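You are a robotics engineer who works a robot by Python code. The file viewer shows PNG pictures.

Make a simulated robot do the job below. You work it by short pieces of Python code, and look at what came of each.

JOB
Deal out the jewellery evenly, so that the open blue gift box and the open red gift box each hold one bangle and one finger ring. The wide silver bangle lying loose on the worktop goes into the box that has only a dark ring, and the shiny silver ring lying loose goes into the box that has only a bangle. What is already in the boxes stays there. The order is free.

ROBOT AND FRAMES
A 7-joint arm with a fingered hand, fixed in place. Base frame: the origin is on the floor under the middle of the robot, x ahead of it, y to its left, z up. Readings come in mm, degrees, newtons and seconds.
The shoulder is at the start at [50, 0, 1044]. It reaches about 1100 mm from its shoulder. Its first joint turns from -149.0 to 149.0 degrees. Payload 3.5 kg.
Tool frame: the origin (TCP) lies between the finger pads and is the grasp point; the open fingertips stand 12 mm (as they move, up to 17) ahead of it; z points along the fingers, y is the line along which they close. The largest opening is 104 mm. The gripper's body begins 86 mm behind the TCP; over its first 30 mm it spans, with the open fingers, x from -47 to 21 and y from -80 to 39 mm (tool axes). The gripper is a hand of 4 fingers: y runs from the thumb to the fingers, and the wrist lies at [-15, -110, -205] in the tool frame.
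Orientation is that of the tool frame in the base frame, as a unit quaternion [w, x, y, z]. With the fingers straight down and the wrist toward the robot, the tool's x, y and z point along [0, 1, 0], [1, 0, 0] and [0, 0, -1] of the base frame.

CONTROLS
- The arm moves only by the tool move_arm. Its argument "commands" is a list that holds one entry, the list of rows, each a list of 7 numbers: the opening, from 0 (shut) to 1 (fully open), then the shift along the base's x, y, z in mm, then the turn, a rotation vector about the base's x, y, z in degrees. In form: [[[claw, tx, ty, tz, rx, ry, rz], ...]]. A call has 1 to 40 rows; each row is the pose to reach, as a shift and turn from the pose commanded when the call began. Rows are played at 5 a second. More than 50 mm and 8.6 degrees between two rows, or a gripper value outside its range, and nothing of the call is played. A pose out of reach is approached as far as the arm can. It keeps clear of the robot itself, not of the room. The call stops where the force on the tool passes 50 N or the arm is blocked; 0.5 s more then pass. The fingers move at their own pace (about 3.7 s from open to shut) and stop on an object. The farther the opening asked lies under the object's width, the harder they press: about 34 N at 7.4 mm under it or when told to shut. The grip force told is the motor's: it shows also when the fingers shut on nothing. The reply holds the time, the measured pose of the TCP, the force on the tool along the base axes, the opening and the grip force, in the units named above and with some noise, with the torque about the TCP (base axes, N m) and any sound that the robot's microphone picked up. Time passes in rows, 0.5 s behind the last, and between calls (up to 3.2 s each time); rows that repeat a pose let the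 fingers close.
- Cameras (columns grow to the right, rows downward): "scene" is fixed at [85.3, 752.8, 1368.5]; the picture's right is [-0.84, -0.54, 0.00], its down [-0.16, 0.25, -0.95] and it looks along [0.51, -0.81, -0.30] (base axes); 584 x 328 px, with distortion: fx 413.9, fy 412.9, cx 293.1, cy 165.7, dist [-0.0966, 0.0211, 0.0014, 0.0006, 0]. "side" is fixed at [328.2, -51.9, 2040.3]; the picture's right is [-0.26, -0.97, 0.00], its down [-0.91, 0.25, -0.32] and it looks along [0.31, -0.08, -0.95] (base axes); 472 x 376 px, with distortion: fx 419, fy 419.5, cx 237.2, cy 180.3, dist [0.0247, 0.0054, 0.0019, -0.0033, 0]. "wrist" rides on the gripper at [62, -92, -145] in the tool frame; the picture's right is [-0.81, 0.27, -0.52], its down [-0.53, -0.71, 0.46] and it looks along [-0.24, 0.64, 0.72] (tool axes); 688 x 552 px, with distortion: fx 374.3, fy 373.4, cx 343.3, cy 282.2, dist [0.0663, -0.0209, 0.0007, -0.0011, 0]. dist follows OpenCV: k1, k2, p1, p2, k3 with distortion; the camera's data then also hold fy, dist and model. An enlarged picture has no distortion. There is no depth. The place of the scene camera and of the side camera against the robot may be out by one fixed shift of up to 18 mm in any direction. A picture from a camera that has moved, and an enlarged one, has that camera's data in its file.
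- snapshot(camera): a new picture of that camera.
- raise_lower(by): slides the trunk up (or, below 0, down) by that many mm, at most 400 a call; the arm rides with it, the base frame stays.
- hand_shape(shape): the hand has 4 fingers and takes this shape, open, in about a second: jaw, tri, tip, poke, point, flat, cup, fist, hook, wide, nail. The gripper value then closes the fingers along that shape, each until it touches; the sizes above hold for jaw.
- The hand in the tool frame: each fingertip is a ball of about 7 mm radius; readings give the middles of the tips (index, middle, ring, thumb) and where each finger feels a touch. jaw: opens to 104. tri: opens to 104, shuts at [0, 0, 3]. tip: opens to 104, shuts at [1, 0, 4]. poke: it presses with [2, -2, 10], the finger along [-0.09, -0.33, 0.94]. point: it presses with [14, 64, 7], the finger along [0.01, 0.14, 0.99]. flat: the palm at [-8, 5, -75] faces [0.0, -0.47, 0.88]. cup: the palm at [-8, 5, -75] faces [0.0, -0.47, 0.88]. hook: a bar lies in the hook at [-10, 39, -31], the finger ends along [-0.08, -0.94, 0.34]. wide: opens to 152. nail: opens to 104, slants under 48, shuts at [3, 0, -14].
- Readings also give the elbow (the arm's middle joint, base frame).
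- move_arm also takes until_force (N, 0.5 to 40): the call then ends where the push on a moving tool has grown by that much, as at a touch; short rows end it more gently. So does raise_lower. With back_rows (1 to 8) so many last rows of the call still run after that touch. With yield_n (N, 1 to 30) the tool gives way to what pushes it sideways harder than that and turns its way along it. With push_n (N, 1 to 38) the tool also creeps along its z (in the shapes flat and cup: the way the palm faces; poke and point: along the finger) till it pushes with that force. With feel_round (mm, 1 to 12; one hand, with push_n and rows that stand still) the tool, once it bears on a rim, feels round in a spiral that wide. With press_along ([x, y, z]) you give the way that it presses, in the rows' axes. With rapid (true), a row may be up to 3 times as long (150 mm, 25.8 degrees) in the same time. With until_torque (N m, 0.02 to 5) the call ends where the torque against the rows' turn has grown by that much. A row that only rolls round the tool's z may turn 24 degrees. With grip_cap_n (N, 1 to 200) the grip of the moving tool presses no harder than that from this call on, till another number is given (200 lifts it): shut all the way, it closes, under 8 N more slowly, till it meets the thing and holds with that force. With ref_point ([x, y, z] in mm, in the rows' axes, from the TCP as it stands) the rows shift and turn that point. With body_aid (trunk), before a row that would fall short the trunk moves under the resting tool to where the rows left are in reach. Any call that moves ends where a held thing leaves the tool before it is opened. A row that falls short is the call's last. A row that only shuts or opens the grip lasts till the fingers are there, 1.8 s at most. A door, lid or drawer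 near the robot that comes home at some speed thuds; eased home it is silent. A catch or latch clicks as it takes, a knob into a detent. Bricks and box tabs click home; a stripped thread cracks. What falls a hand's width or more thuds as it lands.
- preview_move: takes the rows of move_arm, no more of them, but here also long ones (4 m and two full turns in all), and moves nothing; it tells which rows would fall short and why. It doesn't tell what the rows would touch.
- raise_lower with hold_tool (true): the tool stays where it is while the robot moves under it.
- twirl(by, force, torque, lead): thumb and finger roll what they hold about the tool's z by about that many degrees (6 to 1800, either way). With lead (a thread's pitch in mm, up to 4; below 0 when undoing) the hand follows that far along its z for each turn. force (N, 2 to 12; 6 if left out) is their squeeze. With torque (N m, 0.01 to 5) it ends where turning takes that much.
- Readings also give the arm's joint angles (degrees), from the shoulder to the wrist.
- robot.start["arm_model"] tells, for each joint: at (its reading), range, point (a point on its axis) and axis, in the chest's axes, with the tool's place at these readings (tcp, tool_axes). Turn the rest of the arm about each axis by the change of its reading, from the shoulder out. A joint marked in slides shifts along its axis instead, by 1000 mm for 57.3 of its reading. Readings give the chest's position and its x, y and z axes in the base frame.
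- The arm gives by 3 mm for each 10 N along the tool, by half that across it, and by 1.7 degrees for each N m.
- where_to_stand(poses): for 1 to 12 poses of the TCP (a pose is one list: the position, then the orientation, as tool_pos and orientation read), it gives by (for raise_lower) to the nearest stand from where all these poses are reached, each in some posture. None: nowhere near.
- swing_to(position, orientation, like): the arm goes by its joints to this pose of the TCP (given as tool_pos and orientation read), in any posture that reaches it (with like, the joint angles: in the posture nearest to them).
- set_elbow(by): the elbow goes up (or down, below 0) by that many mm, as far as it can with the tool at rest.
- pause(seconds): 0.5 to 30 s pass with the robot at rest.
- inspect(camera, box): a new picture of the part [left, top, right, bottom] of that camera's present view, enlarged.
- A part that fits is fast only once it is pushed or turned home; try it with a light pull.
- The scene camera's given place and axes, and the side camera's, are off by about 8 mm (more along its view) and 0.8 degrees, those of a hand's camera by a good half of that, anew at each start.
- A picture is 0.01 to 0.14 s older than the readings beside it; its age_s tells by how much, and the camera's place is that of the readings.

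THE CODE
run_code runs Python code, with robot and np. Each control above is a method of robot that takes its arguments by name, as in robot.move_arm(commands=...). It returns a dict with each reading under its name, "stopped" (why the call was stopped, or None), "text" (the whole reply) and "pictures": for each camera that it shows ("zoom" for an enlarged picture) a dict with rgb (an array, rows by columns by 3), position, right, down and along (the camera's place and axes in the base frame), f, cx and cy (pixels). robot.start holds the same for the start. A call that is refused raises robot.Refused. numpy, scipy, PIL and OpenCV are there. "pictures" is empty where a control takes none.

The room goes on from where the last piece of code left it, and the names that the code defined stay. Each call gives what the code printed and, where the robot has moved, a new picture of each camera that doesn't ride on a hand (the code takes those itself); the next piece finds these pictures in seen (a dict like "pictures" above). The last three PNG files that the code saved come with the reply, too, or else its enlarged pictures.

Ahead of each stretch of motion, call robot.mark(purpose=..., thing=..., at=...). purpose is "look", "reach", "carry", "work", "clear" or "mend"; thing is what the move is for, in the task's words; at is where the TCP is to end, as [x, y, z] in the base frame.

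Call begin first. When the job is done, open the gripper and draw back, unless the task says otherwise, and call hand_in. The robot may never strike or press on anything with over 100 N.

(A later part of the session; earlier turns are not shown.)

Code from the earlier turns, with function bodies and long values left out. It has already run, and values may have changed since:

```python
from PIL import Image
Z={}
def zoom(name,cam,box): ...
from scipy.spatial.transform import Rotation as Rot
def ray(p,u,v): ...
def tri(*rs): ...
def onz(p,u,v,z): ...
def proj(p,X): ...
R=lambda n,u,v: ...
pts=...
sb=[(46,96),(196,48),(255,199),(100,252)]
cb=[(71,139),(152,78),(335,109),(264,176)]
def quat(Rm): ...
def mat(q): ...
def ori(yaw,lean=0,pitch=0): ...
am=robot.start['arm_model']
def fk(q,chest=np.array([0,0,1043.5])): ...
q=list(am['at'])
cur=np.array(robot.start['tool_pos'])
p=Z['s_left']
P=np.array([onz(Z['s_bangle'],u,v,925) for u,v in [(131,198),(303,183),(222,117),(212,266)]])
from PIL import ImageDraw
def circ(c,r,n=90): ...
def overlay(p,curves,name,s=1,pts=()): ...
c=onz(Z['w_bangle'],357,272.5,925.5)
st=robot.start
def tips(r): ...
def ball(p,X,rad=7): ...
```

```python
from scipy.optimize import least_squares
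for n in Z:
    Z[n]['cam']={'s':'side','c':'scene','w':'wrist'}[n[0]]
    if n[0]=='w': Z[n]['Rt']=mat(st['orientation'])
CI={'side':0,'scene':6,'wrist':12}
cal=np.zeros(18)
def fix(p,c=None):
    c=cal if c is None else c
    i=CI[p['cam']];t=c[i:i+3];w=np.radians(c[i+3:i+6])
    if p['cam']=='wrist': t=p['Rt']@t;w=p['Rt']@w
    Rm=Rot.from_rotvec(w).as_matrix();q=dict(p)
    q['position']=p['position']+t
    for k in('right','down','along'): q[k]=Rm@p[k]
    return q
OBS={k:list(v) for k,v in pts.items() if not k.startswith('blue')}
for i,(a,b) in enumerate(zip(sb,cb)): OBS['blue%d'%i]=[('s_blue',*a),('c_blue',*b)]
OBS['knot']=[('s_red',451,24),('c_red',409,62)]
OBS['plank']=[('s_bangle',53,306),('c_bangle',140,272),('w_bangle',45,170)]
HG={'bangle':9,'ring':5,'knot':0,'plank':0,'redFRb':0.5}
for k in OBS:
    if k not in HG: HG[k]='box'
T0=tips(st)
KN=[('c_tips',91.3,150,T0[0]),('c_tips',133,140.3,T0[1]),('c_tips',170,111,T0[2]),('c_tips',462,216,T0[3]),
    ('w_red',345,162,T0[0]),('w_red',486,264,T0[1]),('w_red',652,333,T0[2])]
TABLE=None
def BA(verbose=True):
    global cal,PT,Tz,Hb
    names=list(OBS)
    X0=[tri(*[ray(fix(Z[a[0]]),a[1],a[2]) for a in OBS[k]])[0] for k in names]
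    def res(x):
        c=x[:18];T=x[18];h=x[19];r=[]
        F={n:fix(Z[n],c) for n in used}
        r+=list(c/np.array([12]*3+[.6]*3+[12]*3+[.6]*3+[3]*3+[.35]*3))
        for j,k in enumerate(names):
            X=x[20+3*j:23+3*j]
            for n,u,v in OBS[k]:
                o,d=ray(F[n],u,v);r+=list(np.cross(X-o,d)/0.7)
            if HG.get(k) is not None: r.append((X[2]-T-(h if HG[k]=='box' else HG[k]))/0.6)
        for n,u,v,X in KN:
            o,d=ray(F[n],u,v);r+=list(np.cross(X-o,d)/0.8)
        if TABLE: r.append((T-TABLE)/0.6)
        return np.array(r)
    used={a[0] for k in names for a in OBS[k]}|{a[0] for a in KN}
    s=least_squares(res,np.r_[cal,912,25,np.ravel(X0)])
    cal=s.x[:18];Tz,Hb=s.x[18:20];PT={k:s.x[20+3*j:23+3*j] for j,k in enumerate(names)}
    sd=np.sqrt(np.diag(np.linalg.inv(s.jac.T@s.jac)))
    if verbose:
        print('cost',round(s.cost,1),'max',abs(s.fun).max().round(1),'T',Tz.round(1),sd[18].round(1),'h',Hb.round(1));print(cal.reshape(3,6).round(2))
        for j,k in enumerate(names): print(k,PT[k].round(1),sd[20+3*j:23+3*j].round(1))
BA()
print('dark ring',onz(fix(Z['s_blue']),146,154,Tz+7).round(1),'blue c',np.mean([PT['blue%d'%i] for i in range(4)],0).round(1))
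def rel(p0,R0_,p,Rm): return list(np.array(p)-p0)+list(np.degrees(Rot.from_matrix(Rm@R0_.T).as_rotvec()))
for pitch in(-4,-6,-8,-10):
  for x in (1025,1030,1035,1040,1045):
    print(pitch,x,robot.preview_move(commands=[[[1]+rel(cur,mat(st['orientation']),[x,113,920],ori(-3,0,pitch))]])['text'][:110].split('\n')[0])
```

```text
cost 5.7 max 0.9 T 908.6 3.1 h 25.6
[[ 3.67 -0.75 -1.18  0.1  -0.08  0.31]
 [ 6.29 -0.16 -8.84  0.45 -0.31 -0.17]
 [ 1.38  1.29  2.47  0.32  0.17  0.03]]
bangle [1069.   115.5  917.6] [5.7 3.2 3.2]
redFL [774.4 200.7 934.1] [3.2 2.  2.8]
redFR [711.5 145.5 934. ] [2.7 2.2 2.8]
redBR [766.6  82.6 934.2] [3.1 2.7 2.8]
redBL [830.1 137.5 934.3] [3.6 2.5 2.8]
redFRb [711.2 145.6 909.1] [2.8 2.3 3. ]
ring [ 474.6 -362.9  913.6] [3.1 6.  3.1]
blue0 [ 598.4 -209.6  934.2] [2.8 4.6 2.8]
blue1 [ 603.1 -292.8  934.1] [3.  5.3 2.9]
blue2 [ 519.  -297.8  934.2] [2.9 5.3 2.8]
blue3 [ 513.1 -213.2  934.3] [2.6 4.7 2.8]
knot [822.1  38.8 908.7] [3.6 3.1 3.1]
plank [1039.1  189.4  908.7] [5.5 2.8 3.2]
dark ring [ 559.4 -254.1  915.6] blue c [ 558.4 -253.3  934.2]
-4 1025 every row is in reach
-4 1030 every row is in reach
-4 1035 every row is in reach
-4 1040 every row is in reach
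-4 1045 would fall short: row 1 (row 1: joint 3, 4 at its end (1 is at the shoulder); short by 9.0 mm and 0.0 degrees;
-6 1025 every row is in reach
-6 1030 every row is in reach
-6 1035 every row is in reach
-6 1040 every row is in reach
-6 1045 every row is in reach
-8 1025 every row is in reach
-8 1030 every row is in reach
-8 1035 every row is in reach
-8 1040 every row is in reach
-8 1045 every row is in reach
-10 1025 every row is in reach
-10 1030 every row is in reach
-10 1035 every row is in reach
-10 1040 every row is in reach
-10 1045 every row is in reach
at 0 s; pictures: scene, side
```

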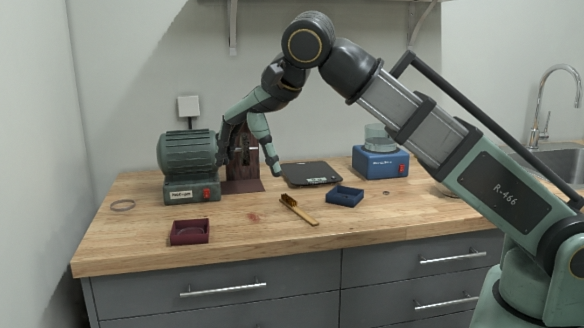

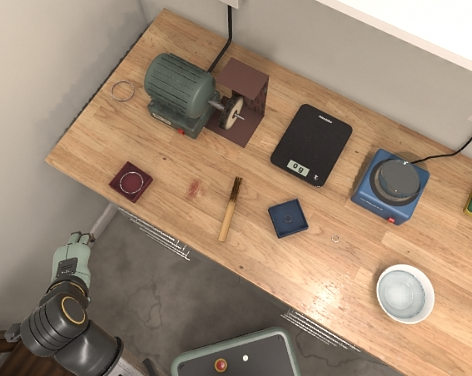

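```python
CMD={'p':np.array(st['tool_pos']),'R':mat(st['orientation']),'g':1.0}
def show(r):
    print(r['text'])
def play(poses,resync=False,preview=False,**kw):
    rows=[[float(np.clip(g,0,1))]+[float(a) for a in rel(CMD['p'],CMD['R'],p,Rm)] for p,Rm,g in poses]
    if preview:
        r=robot.preview_move(commands=[rows]);print(len(rows),'rows;',r['text']);return r
    r=robot.move_arm(commands=[rows],**kw)
    CMD.update(p=np.array(poses[-1][0],float),R=poses[-1][1],g=poses[-1][2])
    if r['stopped'] or resync: CMD['p']=np.array(r['tool_pos'])
    global last; last=r
    show(r);return r
def bez(ctrl,R1,g1,n,gfrac=(0,1),rfrac=(0,1)):
    from math import comb
    C=np.array([CMD['p']]+[np.array(c,float) for c in ctrl]);m=len(C)-1
    t=np.linspace(0,1,600);B=sum(comb(m,i)*np.outer(t**i*(1-t)**(m-i),C[i]) for i in range(m+1))
    L=np.r_[0,np.cumsum(np.linalg.norm(np.diff(B,axis=0),axis=1))];L/=L[-1]
    rv=Rot.from_matrix(R1@CMD['R'].T).as_rotvec();out=[]
    for k in range(1,n+1):
        u=k/n;s=u*u*(3-2*u)
        p=np.array([np.interp(s,L,B[:,j]) for j in range(3)])
        sr=np.clip((s-rfrac[0])/(rfrac[1]-rfrac[0]),0,1);sg=np.clip((u-gfrac[0])/(gfrac[1]-gfrac[0]),0,1)
        out.append((p,Rot.from_rotvec(rv*sr).as_matrix()@CMD['R'],CMD['g']+(g1-CMD['g'])*sg))
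    return out
def zoom(name,cam,box=None):
    r=robot.inspect(camera=cam,box=[int(b) for b in box]) if box is not None else robot.snapshot(camera=cam)
    p=dict(r['pictures']['zoom' if box is not None else cam]);p['cam']=cam
    if cam=='wrist': p['Rt']=mat(last['orientation'])
    Z[name]=p;Image.fromarray(p['rgb']).save(name+'.png');return p
Rb=ori(-3,0,-8)
path=bez([[800,170,1100],[1020,121,1030],[1034,117,955]],Rb,0.27,20,gfrac=(0,.8))
pv=play(path,preview=True)
if 'every row' in pv['text']:
    robot.mark(purpose='reach',thing='wide silver bangle',at=[1035,117,920])
    show(robot.hand_shape(shape='tri'))
    play(path)
    zoom('w1','wrist')
    zoom('c1','scene',[80,150,190,225])
    zoom('s1','side',[85,60,165,130])
```

```text
20 rows; every row is in reach
fingertips at the last pose, as now bent (base frame): [[1093.0, 118.0, 961.0], [1094.0, 101.0, 960.0], [1092.0, 84.0, 964.0], [977.0, 118.0, 946.0]]
t: 0.9
tool_pos: [515.6, 231.7, 1150.0]
orientation: [0.002, 0.706, 0.708, 0.0]
force: [0.1, 0.2, 0.8]
moment: [-0.01, 0.01, 0.0]
grip_width: 102.2
grasp_force: 0.2
shape: tri
fingertips: [[9.1, 57.8, 3.1], [-9.7, 59.0, 4.9], [-25.1, -6.4, -50.0], [0.0, -58.8, 2.3]]
joint angles: [-31.1, 126.9, 3.5, 3.5, -18.2, -93.9, 24.4]
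elbow: [340.2, 175.3, 1296.9]
trunk travel left (down, up): [-529.0, 181.0]
chest position: [-0.1, -0.2, 1043.5]
chest axes: [[1.0, 0.0, 0.0006], [0.0, 1.0, -0.0007], [-0.0006, 0.0007, 1.0]]
t: 6.1
tool_pos: [1036.0, 114.3, 956.1]
orientation: [0.049, 0.726, 0.685, 0.049]
force: [-0.5, 0.3, -0.4]
moment: [0.03, 0.0, -0.02]
grip_width: 27.0
grasp_force: 0.0
shape: tri
fingertips: [[9.7, 21.1, 3.6], [-9.3, 21.5, 4.2], [-25.1, -6.6, -54.8], [0.6, -22.0, 3.3]]
joint angles: [-7.1, 96.7, 13.2, 13.2, -9.1, -52.6, 13.1]
elbow: [798.8, 92.6, 1132.8]
joints allow a turn about the tool's z of: [20.0, -20.0]
trunk travel left (down, up): [-529.0, 181.0]
chest position: [0.5, 1.8, 1044.3]
chest axes: [[1.0, 0.0, -0.0001], [0.0, 1.0, -0.0006], [0.0001, 0.0006, 1.0]]
at 6 s; pictures: scene, side, w1.png, c1.png, s1.png
```

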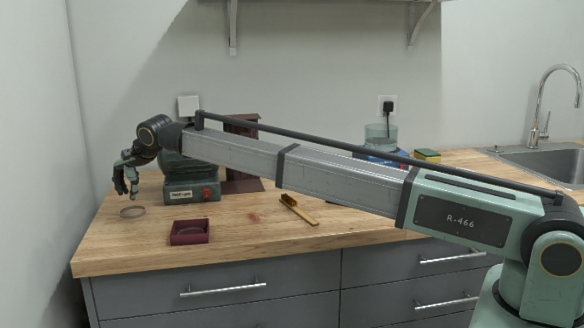

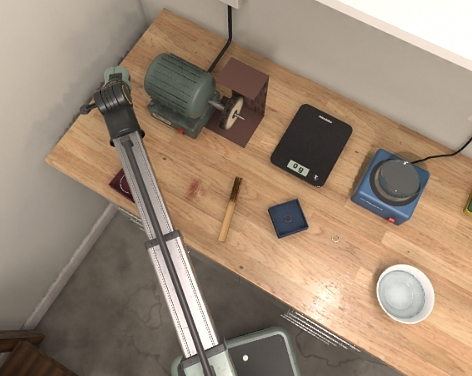

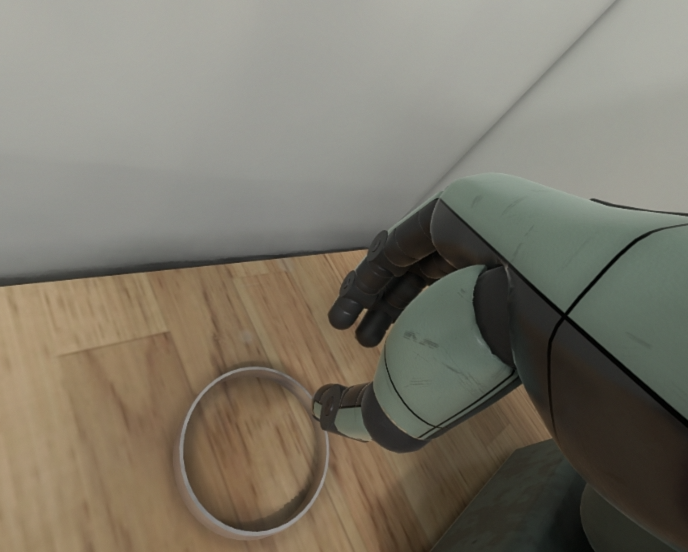

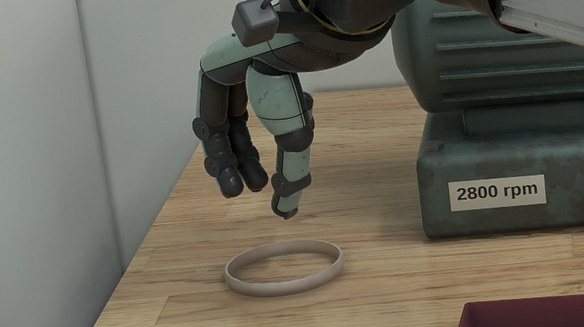

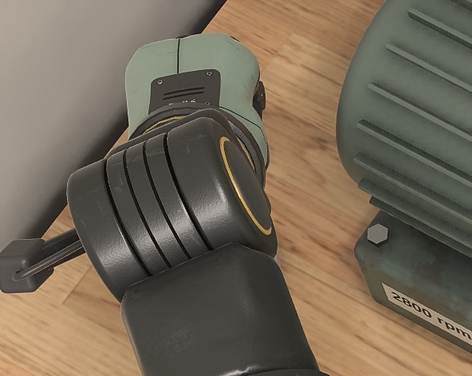

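```python
zoom('w1b','wrist',[140,355,380,548])
zoom('c1b','scene',[100,180,170,222])
a=st['pictures']['scene']['rgb'].astype(int);b=seen['scene']['rgb'].astype(int)
a2=st['pictures']['side']['rgb'].astype(int);b2=seen['side']['rgb'].astype(int)
d=np.zeros((376,584+472,3),np.uint8);d[:328,:584]=np.clip(abs(a-b)*3,0,255);d[:,584:]=np.clip(abs(a2-b2)*3,0,255)
Image.fromarray(d).save('diff.png')
print(tri(ray(fix(Z['w1']),254,450),ray(fix(Z['c1']),283,261)))
```

```text
(array([994.3, 136. , 922.9]), [2.0, 2.0])
at 6 s; pictures: w1b.png, c1b.png, diff.png
```

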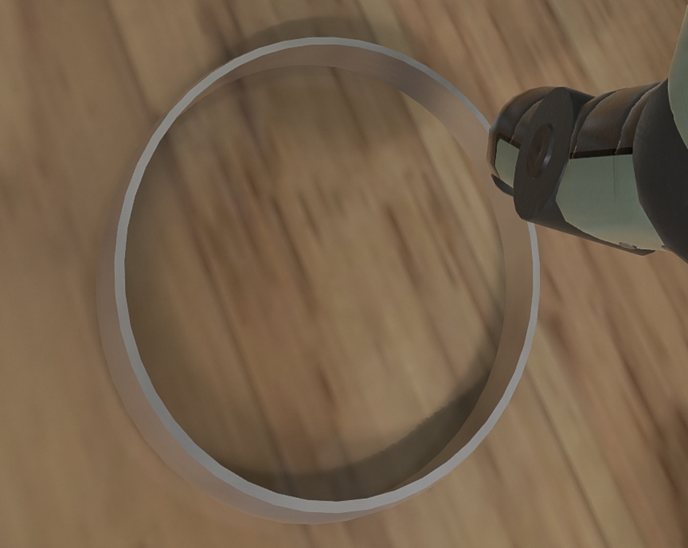

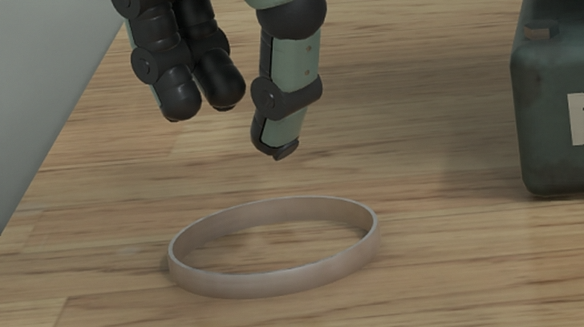

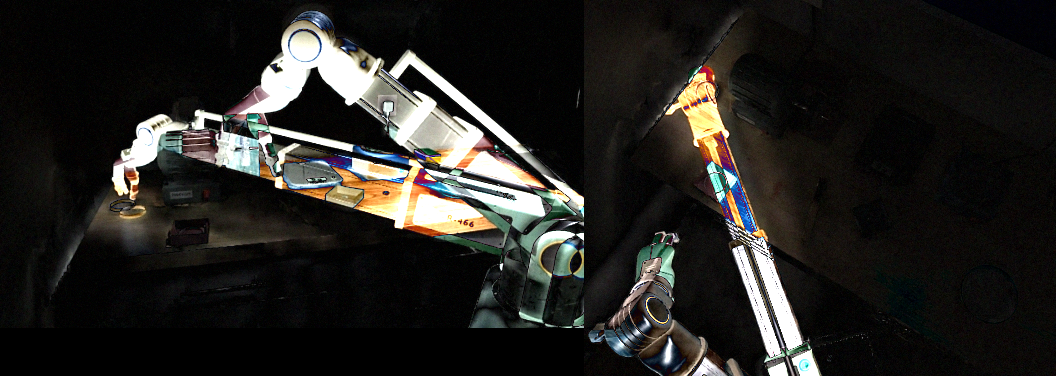

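```python
def fitc(name,uv,z):
    p=fix(Z[name]);P=np.array([onz(p,u,v,z) for u,v in uv])
    s=least_squares(lambda x:np.linalg.norm(P[:,:2]-x[:2],axis=1)-x[2],[*P[:,:2].mean(0),20])
    c=np.r_[s.x[:2],z];print(name,'centre',c.round(1),'r',s.x[2].round(2),'res',abs(s.fun).max().round(2))
    return (name,*proj(p,c)[0])
o1=fitc('w1b',[(115,270),(130,181),(180,103),(250,53),(325,37),(400,54),(470,104),(540,280),(520,380),(470,454),(400,499),(325,513),(250,496),(180,444),(130,360)],920)
o2=fitc('c1b',[(167,252),(380,222),(305,196),(240,275),(200,218),(345,253)],920)
zoom('w1t','wrist',[300,270,420,366])
zoom('w1p','wrist',[40,250,300,458])
hover=last;T1=tips(last)
overlay(fix(Z['c1b']),[(ball(Z['c1b'],X),'lime') for X in T1[[0,1,3]]],'o1.png',2)
overlay(fix(Z['w1t']),[(ball(Z['w1t'],X),'lime') for X in T1[[0,1]]],'o2.png',1)
```

```text
w1b centre [999.4 131.  920. ] r 34.37 res 0.2
c1b centre [1000.5  133.3  920. ] r 34.72 res 0.63
at 6 s; pictures: w1p.png, o1.png, o2.png
```

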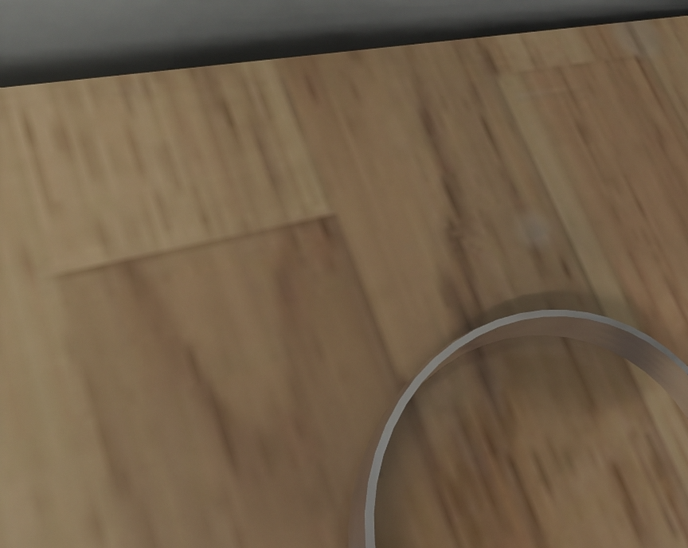

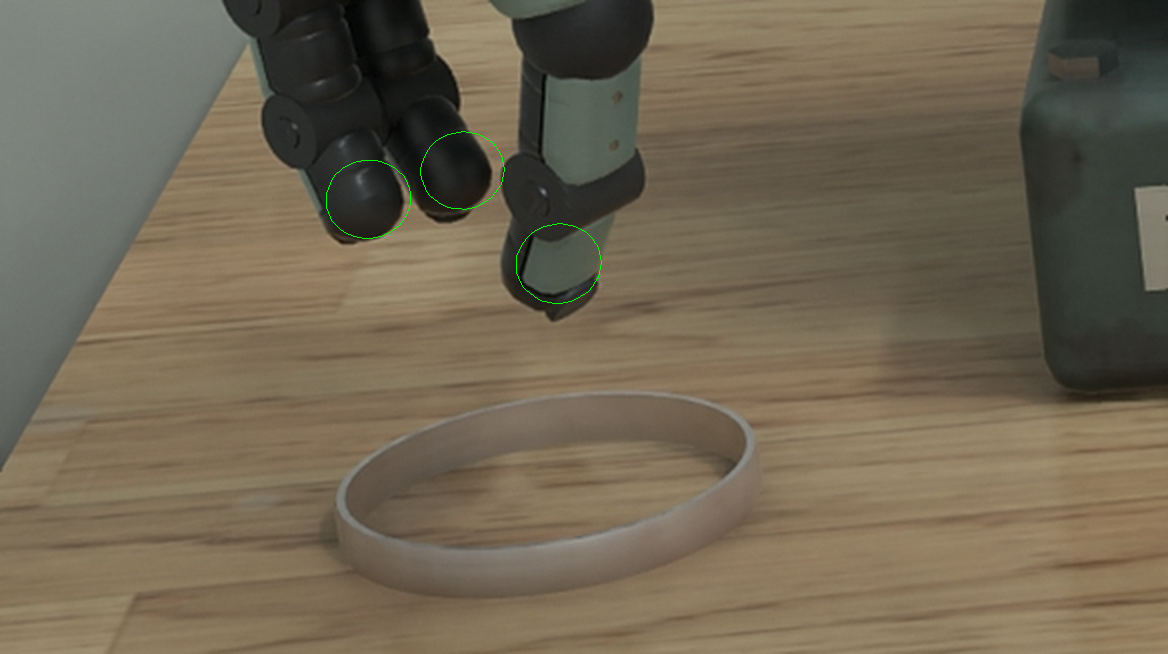

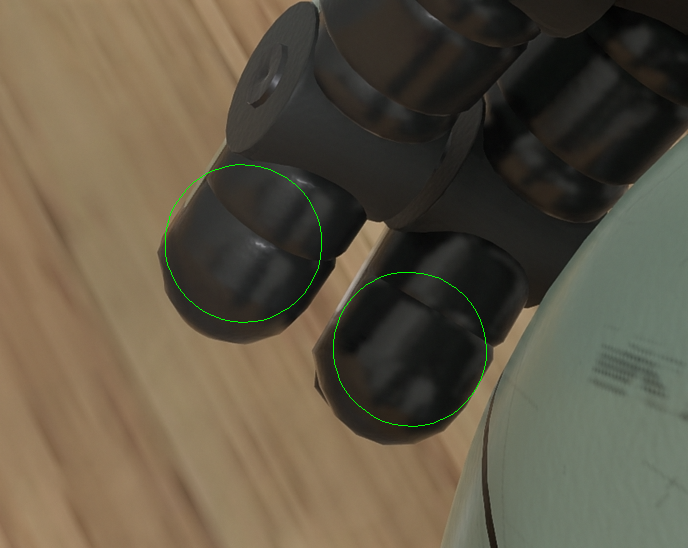

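```python
OBS['bangle2']=[o1,o2];HG['bangle2']=9
OBS['plank'].append(('w1p',335,214))
OBS['spot']=[('w1p',535,234),('w_bangle',189,228),('s_bangle',135,251),('c_bangle',203,222)];HG['spot']=0
KN+=[('c1b',182,99,T1[0]),('c1b',227,85.5,T1[1]),('c1b',272,133,T1[3]),('w1t',241,262,T1[0]),('w1t',398,364,T1[1])]
BA()
fitc('w1b',[(115,270),(130,181),(180,103),(250,53),(325,37),(400,54),(470,104),(540,280),(520,380),(470,454),(400,499),(325,513),(250,496),(180,444),(130,360)],Tz+9)
print(CMD['p'],last['tool_pos'])
zoom('s_blue2','side',[262,195,314,242])
```

```text
cost 11.5 max 1.3 T 910.3 0.9 h 25.4
[[  7.38   0.35  -5.98   0.15   0.07   0.31]
 [  9.83  -3.42 -10.12   0.44  -0.28  -0.2 ]
 [  1.29   2.9    2.48   0.43   0.22   0.12]]
bangle [1064.6  116.3  919.2] [1.6 1.1 1. ]
redFL [772.5 201.  935.8] [1.3 1.1 1. ]
redFR [710.  146.2 935.6] [1.2 1.2 1. ]
redBR [764.7  83.7 935.7] [1.3 1.2 1. ]
redBL [827.7 138.2 935.8] [1.4 1.2 1. ]
redFRb [709.8 146.4 910.8] [1.2 1.2 1. ]
ring [ 474.6 -358.9  915.3] [2.2 3.6 1.1]
blue0 [ 597.6 -206.5  935.8] [1.9 2.5 1. ]
blue1 [ 602.3 -289.2  935.7] [2.1 2.9 1. ]
blue2 [ 518.8 -294.2  935.8] [2.1 3.1 1. ]
blue3 [ 512.9 -210.2  935.9] [1.9 2.7 1. ]
knot [819.7  40.2 910.4] [1.4 1.3 1. ]
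plank [1035.2  189.5  910.3] [1.4 1.  1. ]
bangle2 [1001.   130.9  919.4] [1.4 1.  1. ]
spot [1051.4  154.2  910.4] [1.4 0.9 1. ]
w1b centre [1000.9  130.8  919.3] r 34.49 res 0.23
[1034.  117.  955.] [1036.0, 114.3, 956.1]
at 6 s; pictures: s_blue2.png
```

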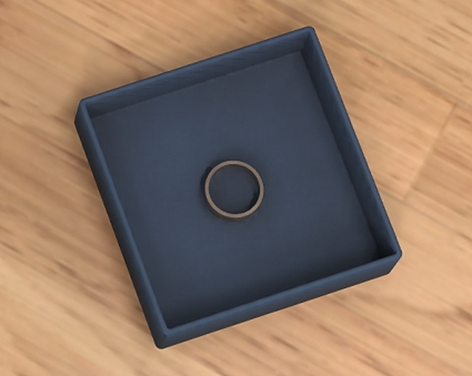

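```python
def totool(r,X): return (np.array(X)-r['tool_pos'])@mat(r['orientation'])
F=lambda n,u,v: ray(fix(Z[n]),u,v)
for nm,r,a,b in [('thumb IP 27',hover,('w1b',541,150),('c1b',267,98)),('thumb IP 104',st,('w_thumb',310,145),('c_tips',420,140)),
                 ('index DIP 27',hover,('w1t',266,76),('c1b',144,66)),('index DIP 104',st,('w_red',350,69),('c_tips',82,109))]:
    X,e=tri(F(*a),F(*b));print(nm,totool(r,X).round(1),e)
inner=np.array([onz(fix(Z['s_blue2']),u,v,Tz+Hb) for u,v in [(87,104),(310,34),(393,253),(169,328)]])
outer=np.array([onz(fix(Z['s_blue2']),u,v,Tz+Hb) for u,v in [(78,99),(314,25),(403,258),(164,337)]])
for Q in (inner,outer): print(Q.round(1),Q.mean(0).round(1),np.linalg.norm(Q-np.roll(Q,1,0),axis=1).round(1))
d=inner[1]-inner[3];print(np.degrees(np.arctan2(d[1],d[0])));d=inner[0]-inner[2];print(np.degrees(np.arctan2(d[1],d[0])))
print('dark ring',tri(F('s_blue2',234.5,188),F('c_blue',204,159)))
print('floor corner',tri(F('s_blue2',96,120),F('c_blue',153,128)),tri(F('s_blue2',300,51),F('c_blue',153,128)))
```

```text
thumb IP 27 [ 10.  -33.4 -17.4] [0.3, 0.3]
thumb IP 104 [ 10.6 -54.2 -19.2] [0.1, 0.1]
index DIP 27 [17.8 28.3 -9.7] [0.0, 0.0]
index DIP 104 [ 14.3  53.  -12.3] [0.2, 0.2]
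[[ 595.5 -207.9  935.8]
 [ 599.8 -288.   935.8]
 [ 520.4 -292.   935.8]
 [ 515.2 -212.8  935.8]] [ 557.7 -250.2  935.8] [80.5 80.2 79.5 79.4]
[[ 598.  -205.4  935.8]
 [ 602.5 -290.3  935.8]
 [ 517.9 -294.7  935.8]
 [ 512.8 -210.3  935.8]] [ 557.8 -250.2  935.8] [85.3 85.  84.7 84.6]
-41.65130633351051
48.23839754413535
dark ring (array([ 558.1, -250.3,  920.3]), [0.0, 0.0])
floor corner (array([ 576. , -212. ,  945.7]), [11.7, 11.7]) (array([ 600.1, -287.7,  913.3]), [0.1, 0.1])
at 6 s; pictures: none, as the robot has not moved
```

```python
CMD['p']=np.array(last['tool_pos'])
Bc=np.array([1000.9,130.8,Tz])
Rg=ori(-5,0,-2)
yd=np.array([np.cos(np.radians(-5)),np.sin(np.radians(-5)),0]);xd=np.array([-yd[1],yd[0],0])
G=Bc-32.6*yd-0.4*xd
robot.mark(purpose='reach',thing='wide silver bangle',at=[float(G[0]),float(G[1]),922])
play(bez([[G[0]+15,G[1]-4,958],[G[0],G[1],955],[G[0],G[1],935]],Rg,0.17,7))
def toolcheck(tag,extra=()):
    T=tips(last)
    p=zoom('w'+tag,'wrist',[220,240,440,416])
    overlay(fix(p),[(ball(p,X),'lime') for X in T[[0,1,3]]]+list(extra),'w'+tag+'.png')
    return p
toolcheck('2',[(circ(Bc+[0,0,9],34.5),'red')])
zoom('c2','scene',[105,188,165,224])
print(tips(last).round(1),np.linalg.norm((tips(last)-Bc)[:,:2],axis=1).round(1),G)
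```

```text
t: 8.1
tool_pos: [967.7, 134.3, 936.8]
orientation: [0.015, 0.738, 0.674, 0.012]
force: [0.0, 0.5, 0.0]
moment: [0.0, -0.02, -0.01]
grip_width: 17.6
grasp_force: 0.1
shape: tri
fingertips: [[8.9, 15.8, 4.3], [-9.6, 14.6, 3.9], [-25.1, -6.6, -54.8], [0.1, -15.9, 3.6]]
joint angles: [-9.2, 96.6, 11.9, 11.9, -10.6, -58.8, 16.7]
elbow: [751.5, 113.0, 1124.1]
joints allow a turn about the tool's z of: [50.0, -60.0]
trunk travel left (down, up): [-529.0, 181.0]
chest position: [0.4, 1.8, 1044.3]
chest axes: [[1.0, 0.0, 0.0], [0.0, 1.0, -0.0006], [0.0, 0.0006, 1.0]]
[[984.4 141.7 933.1]
 [981.5 123.4 933.5]
 [956.8 110.2 991.4]
 [952.  135.8 932.6]] [19.8 20.8 48.7 49.1] [968.38919055 133.24279933 910.33189394]
at 8 s; pictures: scene, side, w2.png, c2.png
```

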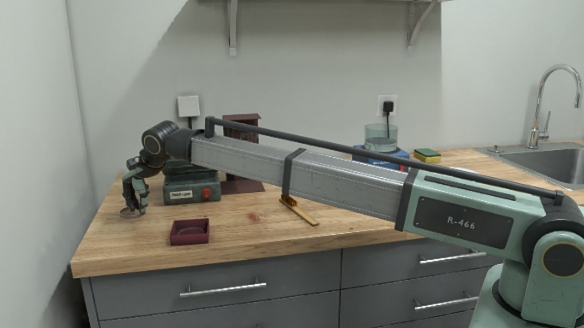

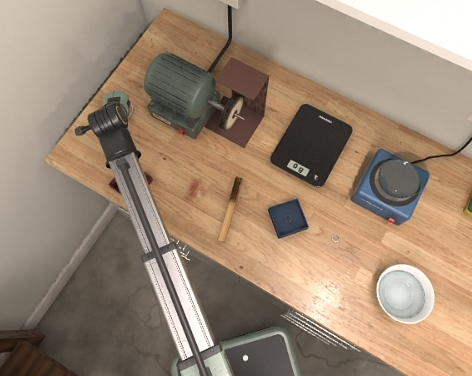

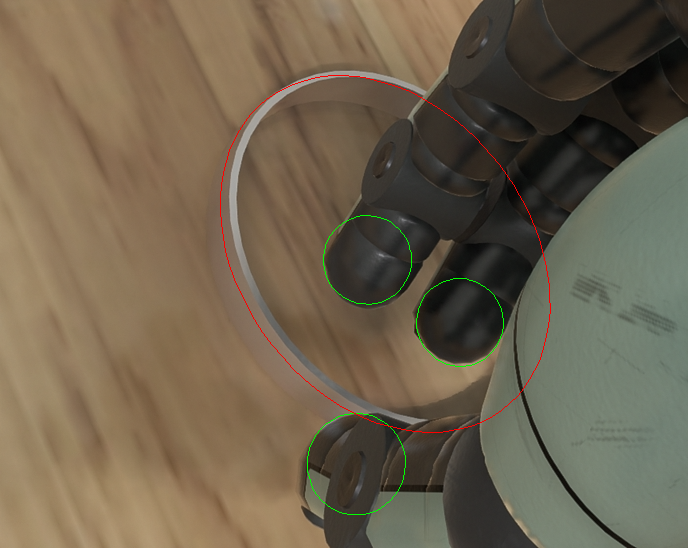

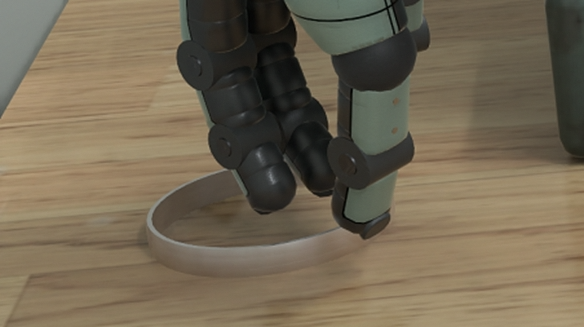

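```python
o=fitc('w2',[(230,200),(246,122),(290,82),(345,70),(420,90),(245,275),(290,345),(350,396),(415,418)],Tz+9)
Bc=onz(fix(Z['w2']),o[1],o[2],Tz+9);Bc[2]=Tz
G=Bc-32.4*yd
CMD['p']=np.array(last['tool_pos'])
z0=CMD['p'][2]
r=play([([G[0],G[1],z],Rg,0.17) for z in (933,929,926,924,922.5,921.3,920.2,919.2,918.2,917.2)],until_force=2.5)
print(tips(last).round(1))
zoom('c3','scene',[112,195,152,222])
toolcheck('3',[(circ(Bc+[0,0,9],34.5),'red')])
```

```text
w2 centre [1003.1  130.3  919.3] r 34.19 res 0.31
t: 10.0
tool_pos: [971.2, 131.3, 922.6]
orientation: [0.014, 0.738, 0.675, 0.011]
force: [0.0, 0.7, 1.7]
moment: [0.0, 0.05, 0.0]
grip_width: 18.7
grasp_force: 0.0
shape: tri
fingertips: [[8.9, 15.8, 4.3], [-9.6, 14.6, 3.9], [-25.1, -6.6, -54.8], [0.2, -16.8, 2.4]]
touch: [-, -, -, [3.9, -20.3, 12.0]]
joint angles: [-9.0, 95.7, 12.0, 12.0, -10.5, -57.9, 16.6]
elbow: [751.3, 108.9, 1115.3]
joints allow a turn about the tool's z of: [50.0, -60.0]
trunk travel left (down, up): [-529.0, 181.0]
chest position: [0.3, 1.8, 1044.3]
chest axes: [[1.0, 0.0, 0.0001], [0.0, 1.0, -0.0006], [-0.0001, 0.0006, 1.0]]
stopped in row 7: the force on the tool changed by as much as was asked; the commanded pose now lies on the row's line, as far along as the tool got
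[[987.9 138.7 918.8]
 [985.  120.4 919.2]
 [960.5 107.2 977.2]
 [954.6 133.  919.6]]
at 10 s; pictures: scene, side, c3.png, w3.png
```

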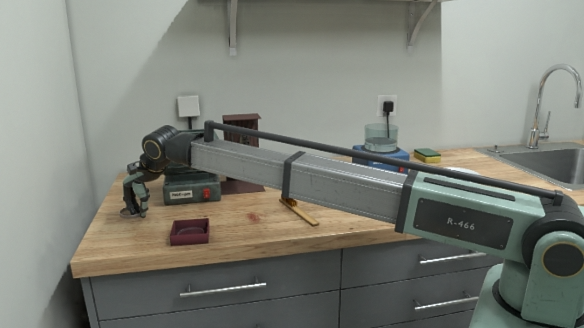

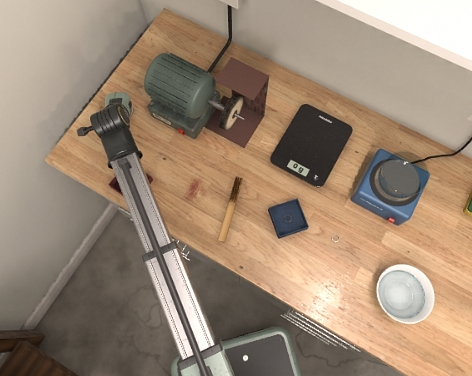

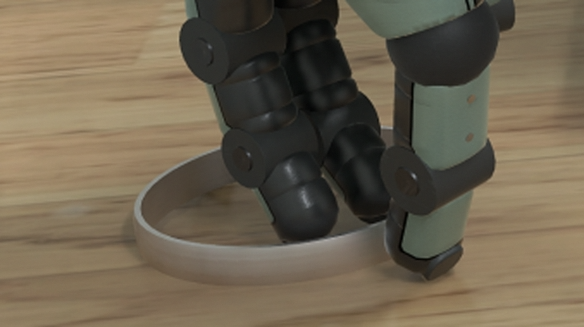

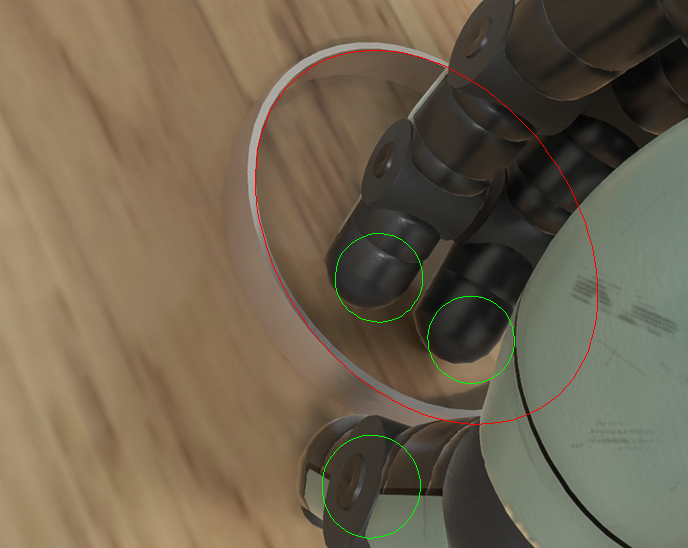

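```python
w0=st['pictures']['wrist'];Rs=mat(st['orientation'])
CAMT={'position':(w0['position']-np.array(st['tool_pos']))@Rs,**{k:w0[k]@Rs for k in('right','down','along')}}
print(CAMT)
def meanpose(n=12):
    P=[];Rr=[]
    for i in range(n):
        p=robot.snapshot(camera='wrist')['pictures']['wrist']
        Rm=np.stack([p[k] for k in('right','down','along')],1)@np.stack([CAMT[k] for k in('right','down','along')],1).T
        Rr.append(Rm);P.append(p['position']-Rm@CAMT['position'])
    P=np.array(P);print('mean pose',P.mean(0).round(1),'sd',P.std(0).round(2))
    return P.mean(0),Rot.from_matrix(Rr).mean().as_matrix()
pm,Rm=meanpose(8)
CMD['p']=np.array([G[0],G[1],pm[2]])
p=CMD['p']-[0,0,0.5]
r=play([(p,Rg,0.08),(p,Rg,0.0),(p,Rg,0.0),(p,Rg,0.0)],grip_cap_n=16)
zoom('c4','scene',[112,195,152,222])
zoom('w4','wrist',[220,240,440,416])
```

```text
{'position': array([  61.75435031,  -89.8256657 , -144.7       ]), 'right': array([-0.81087752,  0.27370725, -0.5173    ]), 'down': array([-0.53158146, -0.71430662,  0.4551    ]), 'along': array([-0.24492279,  0.64400973,  0.7247    ])}
mean pose [972.  134.  923.3] sd [0. 0. 0.]
t: 11.9
tool_pos: [970.8, 132.5, 926.0]
orientation: [0.014, 0.738, 0.674, 0.012]
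force: [0.9, 0.0, 6.6]
mean force: [0.42, -0.1, 2.76]
moment: [0.01, 0.0, -0.04]
grip_width: 3.4
grasp_force: 12.1
shape: tri
fingertips: [[7.8, 3.8, 2.6], [-9.3, 6.1, 2.8], [-24.9, -4.3, -65.4], [1.2, -0.6, -0.1]]
touch: [[9.0, 1.0, 5.7], -, -, [-3.5, -1.0, 5.9]]
joint angles: [-9.0, 95.8, 12.0, 12.0, -10.6, -57.9, 16.7]
elbow: [754.1, 110.8, 1117.0]
joints allow a turn about the tool's z of: [50.0, -60.0]
trunk travel left (down, up): [-529.0, 181.0]
chest position: [-1.3, 0.1, 1043.1]
chest axes: [[1.0, 0.0, 0.0005], [0.0, 1.0, -0.0006], [-0.0005, 0.0006, 1.0]]
at 12 s; pictures: scene, side, c4.png, w4.png
```

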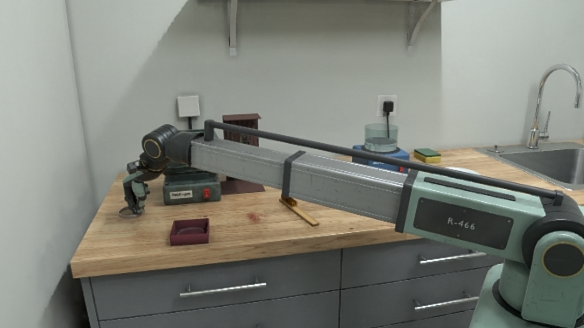

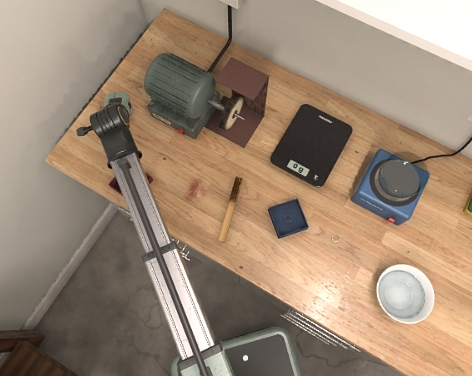

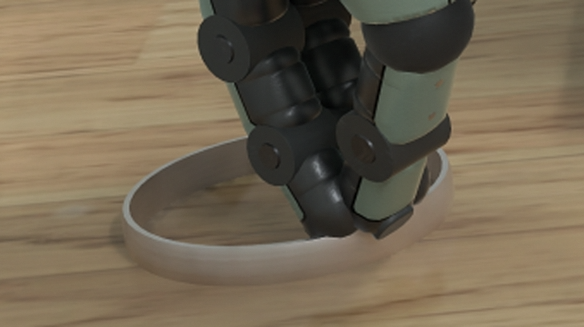

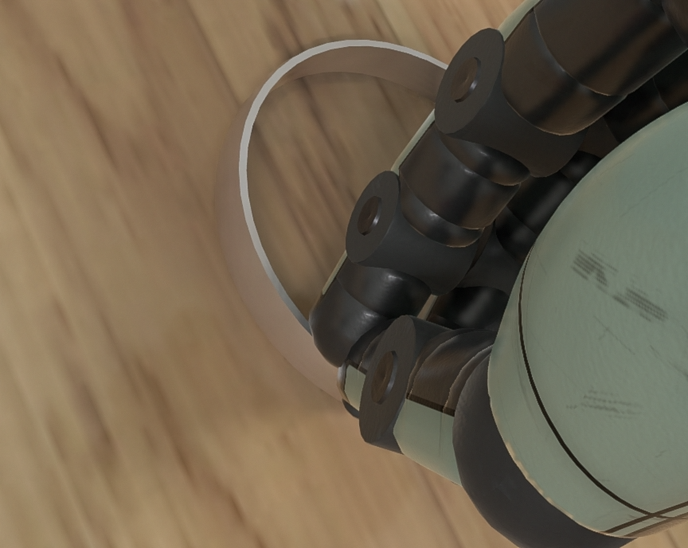

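```python
o=fitc('w4',[(239,185),(250,112),(290,60),(360,39),(440,61),(252,250),(300,335)],Tz+9)
Bc=onz(fix(Z['w4']),o[1],o[2],Tz+9);Bc[2]=Tz
Rg2=ori(-5,0,0)
p0=CMD['p'].copy()
robot.mark(purpose='mend',thing='wide silver bangle',at=[float(Bc[0]),float(Bc[1]),921])
pre=[(p0+[0,0,1],Rg,0.06),(p0+[0,0,2],Rg,0.12)]
CMD['p']=p0+[0,0,2];CMD['g']=0.12
path=bez([p0+[0,0,22],[Bc[0]-15,Bc[1],944],[Bc[0],Bc[1],943]],Rg2,0.40,5)
CMD['p']=p0
play(pre+path)
last=robot.hand_shape(shape='tip');show(last);CMD['g']=1.0
zoom('c5','scene',[95,180,175,225])
zoom('w5','wrist',[200,260,480,484])
```

```text
w4 centre [1003.5  129.3  919.3] r 36.01 res 0.29
t: 13.9
tool_pos: [1004.4, 128.3, 943.9]
orientation: [0.001, 0.738, 0.675, -0.001]
force: [-0.2, 0.4, -0.4]
moment: [0.02, -0.01, -0.01]
grip_width: 41.9
grasp_force: 0.1
shape: tri
fingertips: [[9.0, 27.2, 3.9], [-9.4, 28.2, 3.9], [-25.0, -6.3, -55.7], [-0.1, -28.6, 3.0]]
joint angles: [-8.3, 97.1, 13.1, 13.1, -9.2, -61.3, 15.2]
elbow: [796.4, 110.2, 1138.2]
joints allow a turn about the tool's z of: [20.0, -30.0]
trunk travel left (down, up): [-529.0, 181.0]
chest position: [-0.0, 0.5, 1043.2]
chest axes: [[1.0, 0.0, -0.0001], [0.0, 1.0, -0.0006], [0.0001, 0.0006, 1.0]]
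t: 14.8
tool_pos: [1004.4, 128.0, 943.7]
orientation: [0.001, 0.738, 0.675, -0.001]
force: [0.4, 0.0, 0.8]
moment: [0.02, -0.01, 0.01]
grip_width: 90.0
grasp_force: 0.1
shape: tip
fingertips: [[1.3, 57.7, 1.9], [-9.5, -3.5, -45.0], [-25.0, -6.3, -55.7], [0.9, -58.6, 1.8]]
joint angles: [-8.3, 97.1, 13.1, 13.1, -9.2, -61.2, 15.2]
elbow: [796.4, 110.2, 1138.2]
trunk travel left (down, up): [-529.0, 181.0]
chest position: [-0.0, 0.5, 1043.2]
chest axes: [[1.0, 0.0, -0.0001], [0.0, 1.0, -0.0006], [0.0001, 0.0006, 1.0]]
at 15 s; pictures: scene, side, c5.png, w5.png
```

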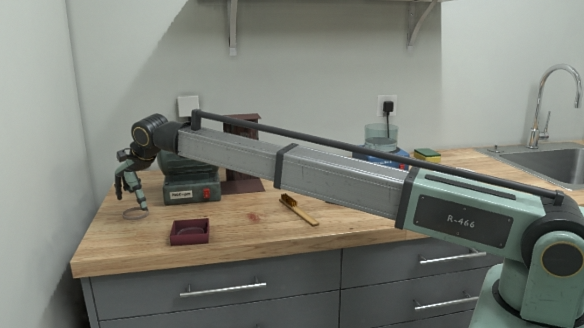

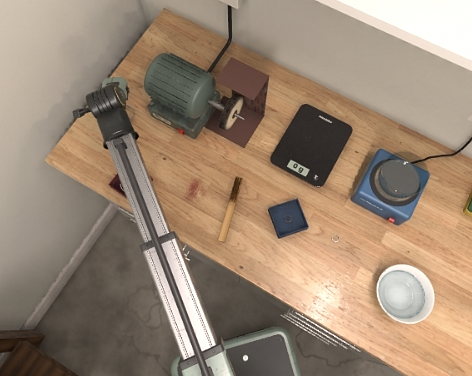

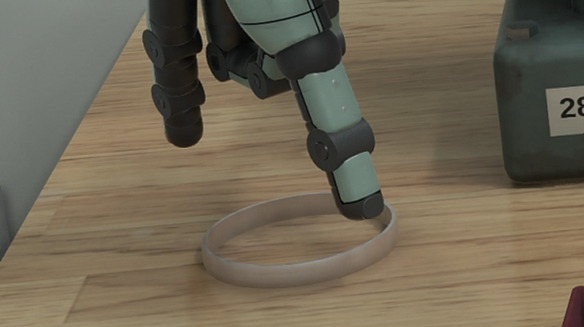

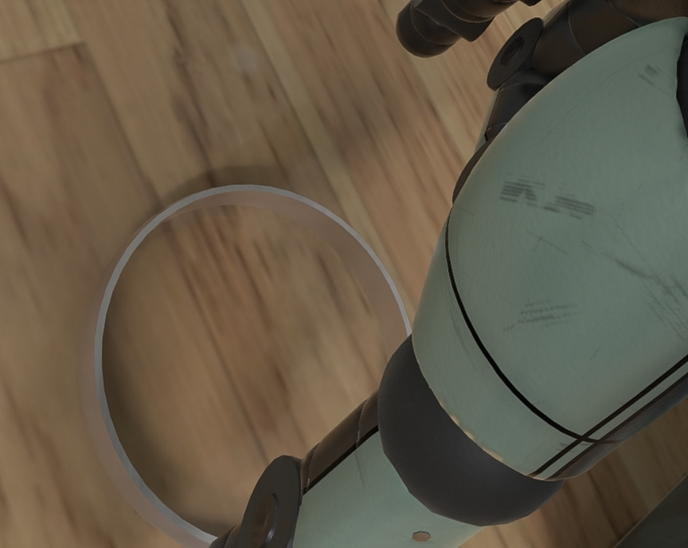

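```python
WN=[n for n in Z if Z[n]['cam']=='wrist']
Rc=Rot.from_matrix([Z[n]['Rt'].T@np.stack([Z[n][k] for k in('right','down','along')],1) for n in ['w_red','w1','w2','w3','w4','w5']])
print((Rc*Rc.mean().inv()).as_rotvec(degrees=True).round(2))
Rc=Rc.mean().as_matrix()
TO=[('w_red',345,162,[6.3,58.2,2.6]),('w_red',486,264,[-11.4,59.3,4.2]),('w_red',652,333,[-27.9,59.4,-0.1]),('w1t',241,262,[9.3,21.1,3.8]),('w1t',398,364,[-9.3,21.0,4.2]),
    ('w2',367,263,[8.9,15.8,4.3]),('w2',459,323,[-9.4,15.2,4.0]),('w2',350,468,[0.1,-16.2,3.4]),('w5',422,33,[1.3,58,2.2])]
def tcam(n,c=None):
    c=tcal if c is None else c
    q=dict(Z[n]);q['position']=np.array([62,-92,-145.])+c[:3];M=Rot.from_rotvec(c[3:],degrees=True).as_matrix()@Rc
    q['right'],q['down'],q['along']=M.T;return q
def rs(c):
    r=list((c-cal[12:])/np.array([2,2,2,.25,.25,.25]))
    for n,u,v,X in TO:
        o,d=ray(tcam(n,c),u,v);r+=list(np.cross(np.array(X)-o,d)/.5)
    return r
s=least_squares(rs,cal[12:]);tcal=s.x;print(tcal.round(2),s.cost,abs(s.fun).max())
def fit3(n,uv,rad,normal=(0,0,1),z0=20):
    p=tcam(n)
    def f(x):
        P=np.array([onz(p,u,v,x[2]) for u,v in uv]);return np.linalg.norm(P[:,:2]-x[:2],axis=1)-rad
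    s=least_squares(f,[0,0,z0]);print(n,'tool-frame centre',s.x.round(1),'res',abs(s.fun).max().round(2));return s.x
uv5=[(95,350),(108,282),(150,221),(200,191),(245,184),(310,200),(370,248),(408,322),(110,440),(150,503),(200,540)]
c5=fit3('w5',uv5,34.45)
print(np.array(last['tool_pos'])+mat(last['orientation'])@c5,CMD['p'])
fitc('w5',uv5,Tz+9)
fitc('c5',[(201,245),(397,216),(330,193),(265,266),(232,213),(365,245)],Tz+9)
p=tcam('w5');P=np.array([onz(p,u,v,24.3) for u,v in uv5]);print(least_squares(lambda x:np.linalg.norm(P[:,:2]-x[:2],axis=1)-x[2],[0,0,30]).x)
```

```text
[[ 0.05 -0.03  0.11]
 [-0.09 -0.08 -0.04]
 [ 0.09  0.04 -0.06]
 [ 0.03  0.13 -0.02]
 [-0.14 -0.08 -0.  ]
 [ 0.06  0.02 -0.  ]]
[0.7  4.37 2.13 0.49 0.23 0.01] 7.214850075357626 1.919593174395203
w5 tool-frame centre [  1.8 -18.6  22.7] res 0.29
[986.02272838 131.34363445 921.04102149] [1003.54924666  129.32028672  943.        ]
w5 centre [985.6 131.3 919.3] r 34.52 res 0.27
c5 centre [985.6 132.7 919.3] r 34.23 res 0.72
[  1.15267352 -17.91723422  34.79237292]
at 15 s; pictures: none, as the robot has not moved
```

```python
p0=CMD['p'].copy()
G=p0+Rg2@np.array([0.3,-17.8,0])
seq=[(.3,941,.94),(.7,937,.88),(.95,933,.83),(1,929,.79),(1,925.5,.78),(1,923,.78),(1,921.5,.78),(1,920.4,.78),(1,919.5,.78),(1,918.7,.78),(1,918,.78)]
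r=play([(np.r_[(p0+(G-p0)*f)[:2],z],Rg2,g) for f,z,g in seq],until_force=2.0)
CMD['p'][:2]=G[:2]
zoom('c6','scene',[112,195,158,225])
zoom('w6','wrist',[220,270,460,462])
overlay(tcam('w6'),[(circ([1.1,-0.4,919.3-last['tool_pos'][2]],34.5),'red')]+[(ball(tcam('w6'),np.array(X)),'lime') for X in np.array(last['fingertips'])[[0,3]]],'w6.png')
```

```text
t: 19.7
tool_pos: [987.0, 131.0, 920.5]
orientation: [0.001, 0.738, 0.675, 0.0]
force: [-0.5, -0.2, 1.1]
moment: [-0.04, -0.02, -0.02]
grip_width: 80.6
grasp_force: 0.0
shape: tip
fingertips: [[0.5, 48.1, 4.1], [-9.4, -3.8, -46.9], [-25.0, -6.3, -55.7], [1.0, -48.9, 2.6]]
touch: [[1.9, 51.4, 11.7], -, -, -]
joint angles: [-8.6, 95.7, 12.6, 12.6, -9.6, -59.9, 15.8]
elbow: [777.7, 110.9, 1117.2]
joints allow a turn about the tool's z of: [30.0, -50.0]
trunk travel left (down, up): [-529.0, 181.0]
chest position: [-0.1, 0.5, 1043.1]
chest axes: [[1.0, 0.0, 0.0], [0.0, 1.0, -0.0006], [0.0, 0.0006, 1.0]]
stopped in row 10: the force on the tool changed by as much as was asked; the commanded pose now lies on the row's line, as far along as the tool got
at 20 s; pictures: scene, side, c6.png, w6.png
```

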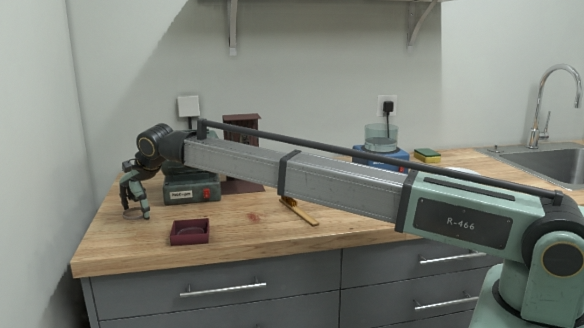

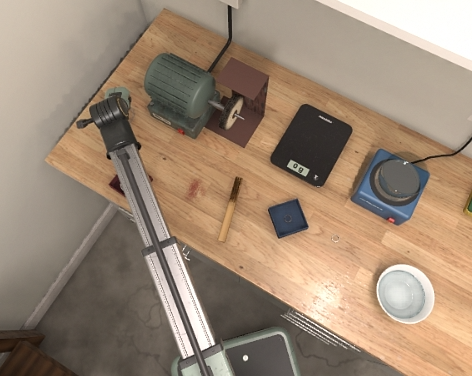

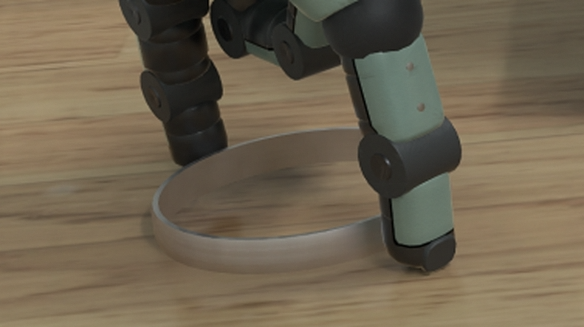

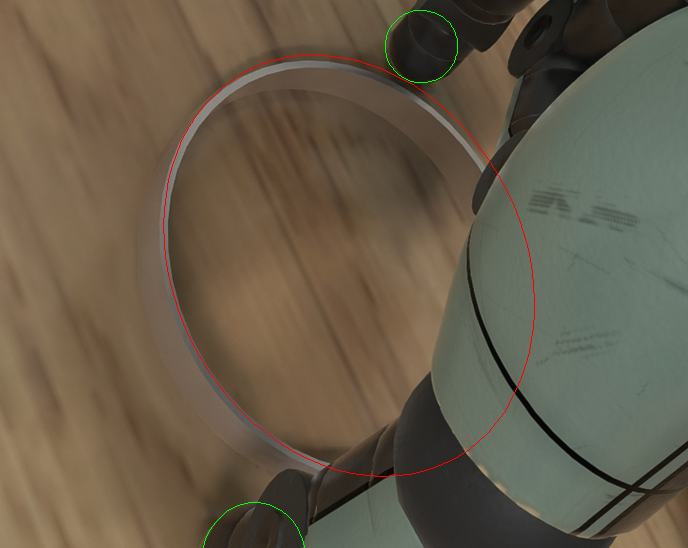

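```python
c6=fit3('w6',[(159,230),(170,150),(205,97),(255,68),(305,60),(370,71),(440,114),(480,161),(172,320),(210,395),(270,452),(310,469)],34.45,z0=2)
Rg3=ori(-5,0,-1)
p=CMD['p']+Rg2@np.array([np.clip(c6[0]-0.9,-1,1)*0.6,0,0])-[0,0,0.9]
r=play([(p,Rg3,0.72),(p,Rg3,0.0),(p,Rg3,0.0)],grip_cap_n=7)
zoom('c7','scene',[112,195,158,225])
zoom('w7','wrist',[220,270,460,462])
```

```text
w6 tool-frame centre [ 2.  -1.7 -0.9] res 0.68
t: 21.0
tool_pos: [986.0, 131.1, 921.6]
orientation: [0.005, 0.738, 0.675, 0.005]
force: [-0.9, -0.6, 3.2]
mean force: [-1.5, -0.08, 3.83]
moment: [0.03, 0.24, 0.0]
grip_width: 74.3
grasp_force: 6.7
shape: tip
fingertips: [[0.5, 39.5, 4.2], [-9.2, -3.8, -55.5], [-24.6, -6.3, -64.6], [0.3, -43.0, 3.1]]
touch: [[0.3, 33.9, 5.1], -, -, [2.0, -43.2, 7.8]]
joint angles: [-8.6, 95.7, 12.5, 12.5, -9.6, -59.1, 16.0]
elbow: [774.4, 109.0, 1113.6]
joints allow a turn about the tool's z of: [40.0, -50.0]
trunk travel left (down, up): [-529.0, 181.0]
chest position: [-0.5, 0.4, 1043.2]
chest axes: [[1.0, 0.0, 0.0004], [0.0, 1.0, -0.0005], [-0.0004, 0.0005, 1.0]]
at 21 s; pictures: scene, side, c7.png, w7.png
```

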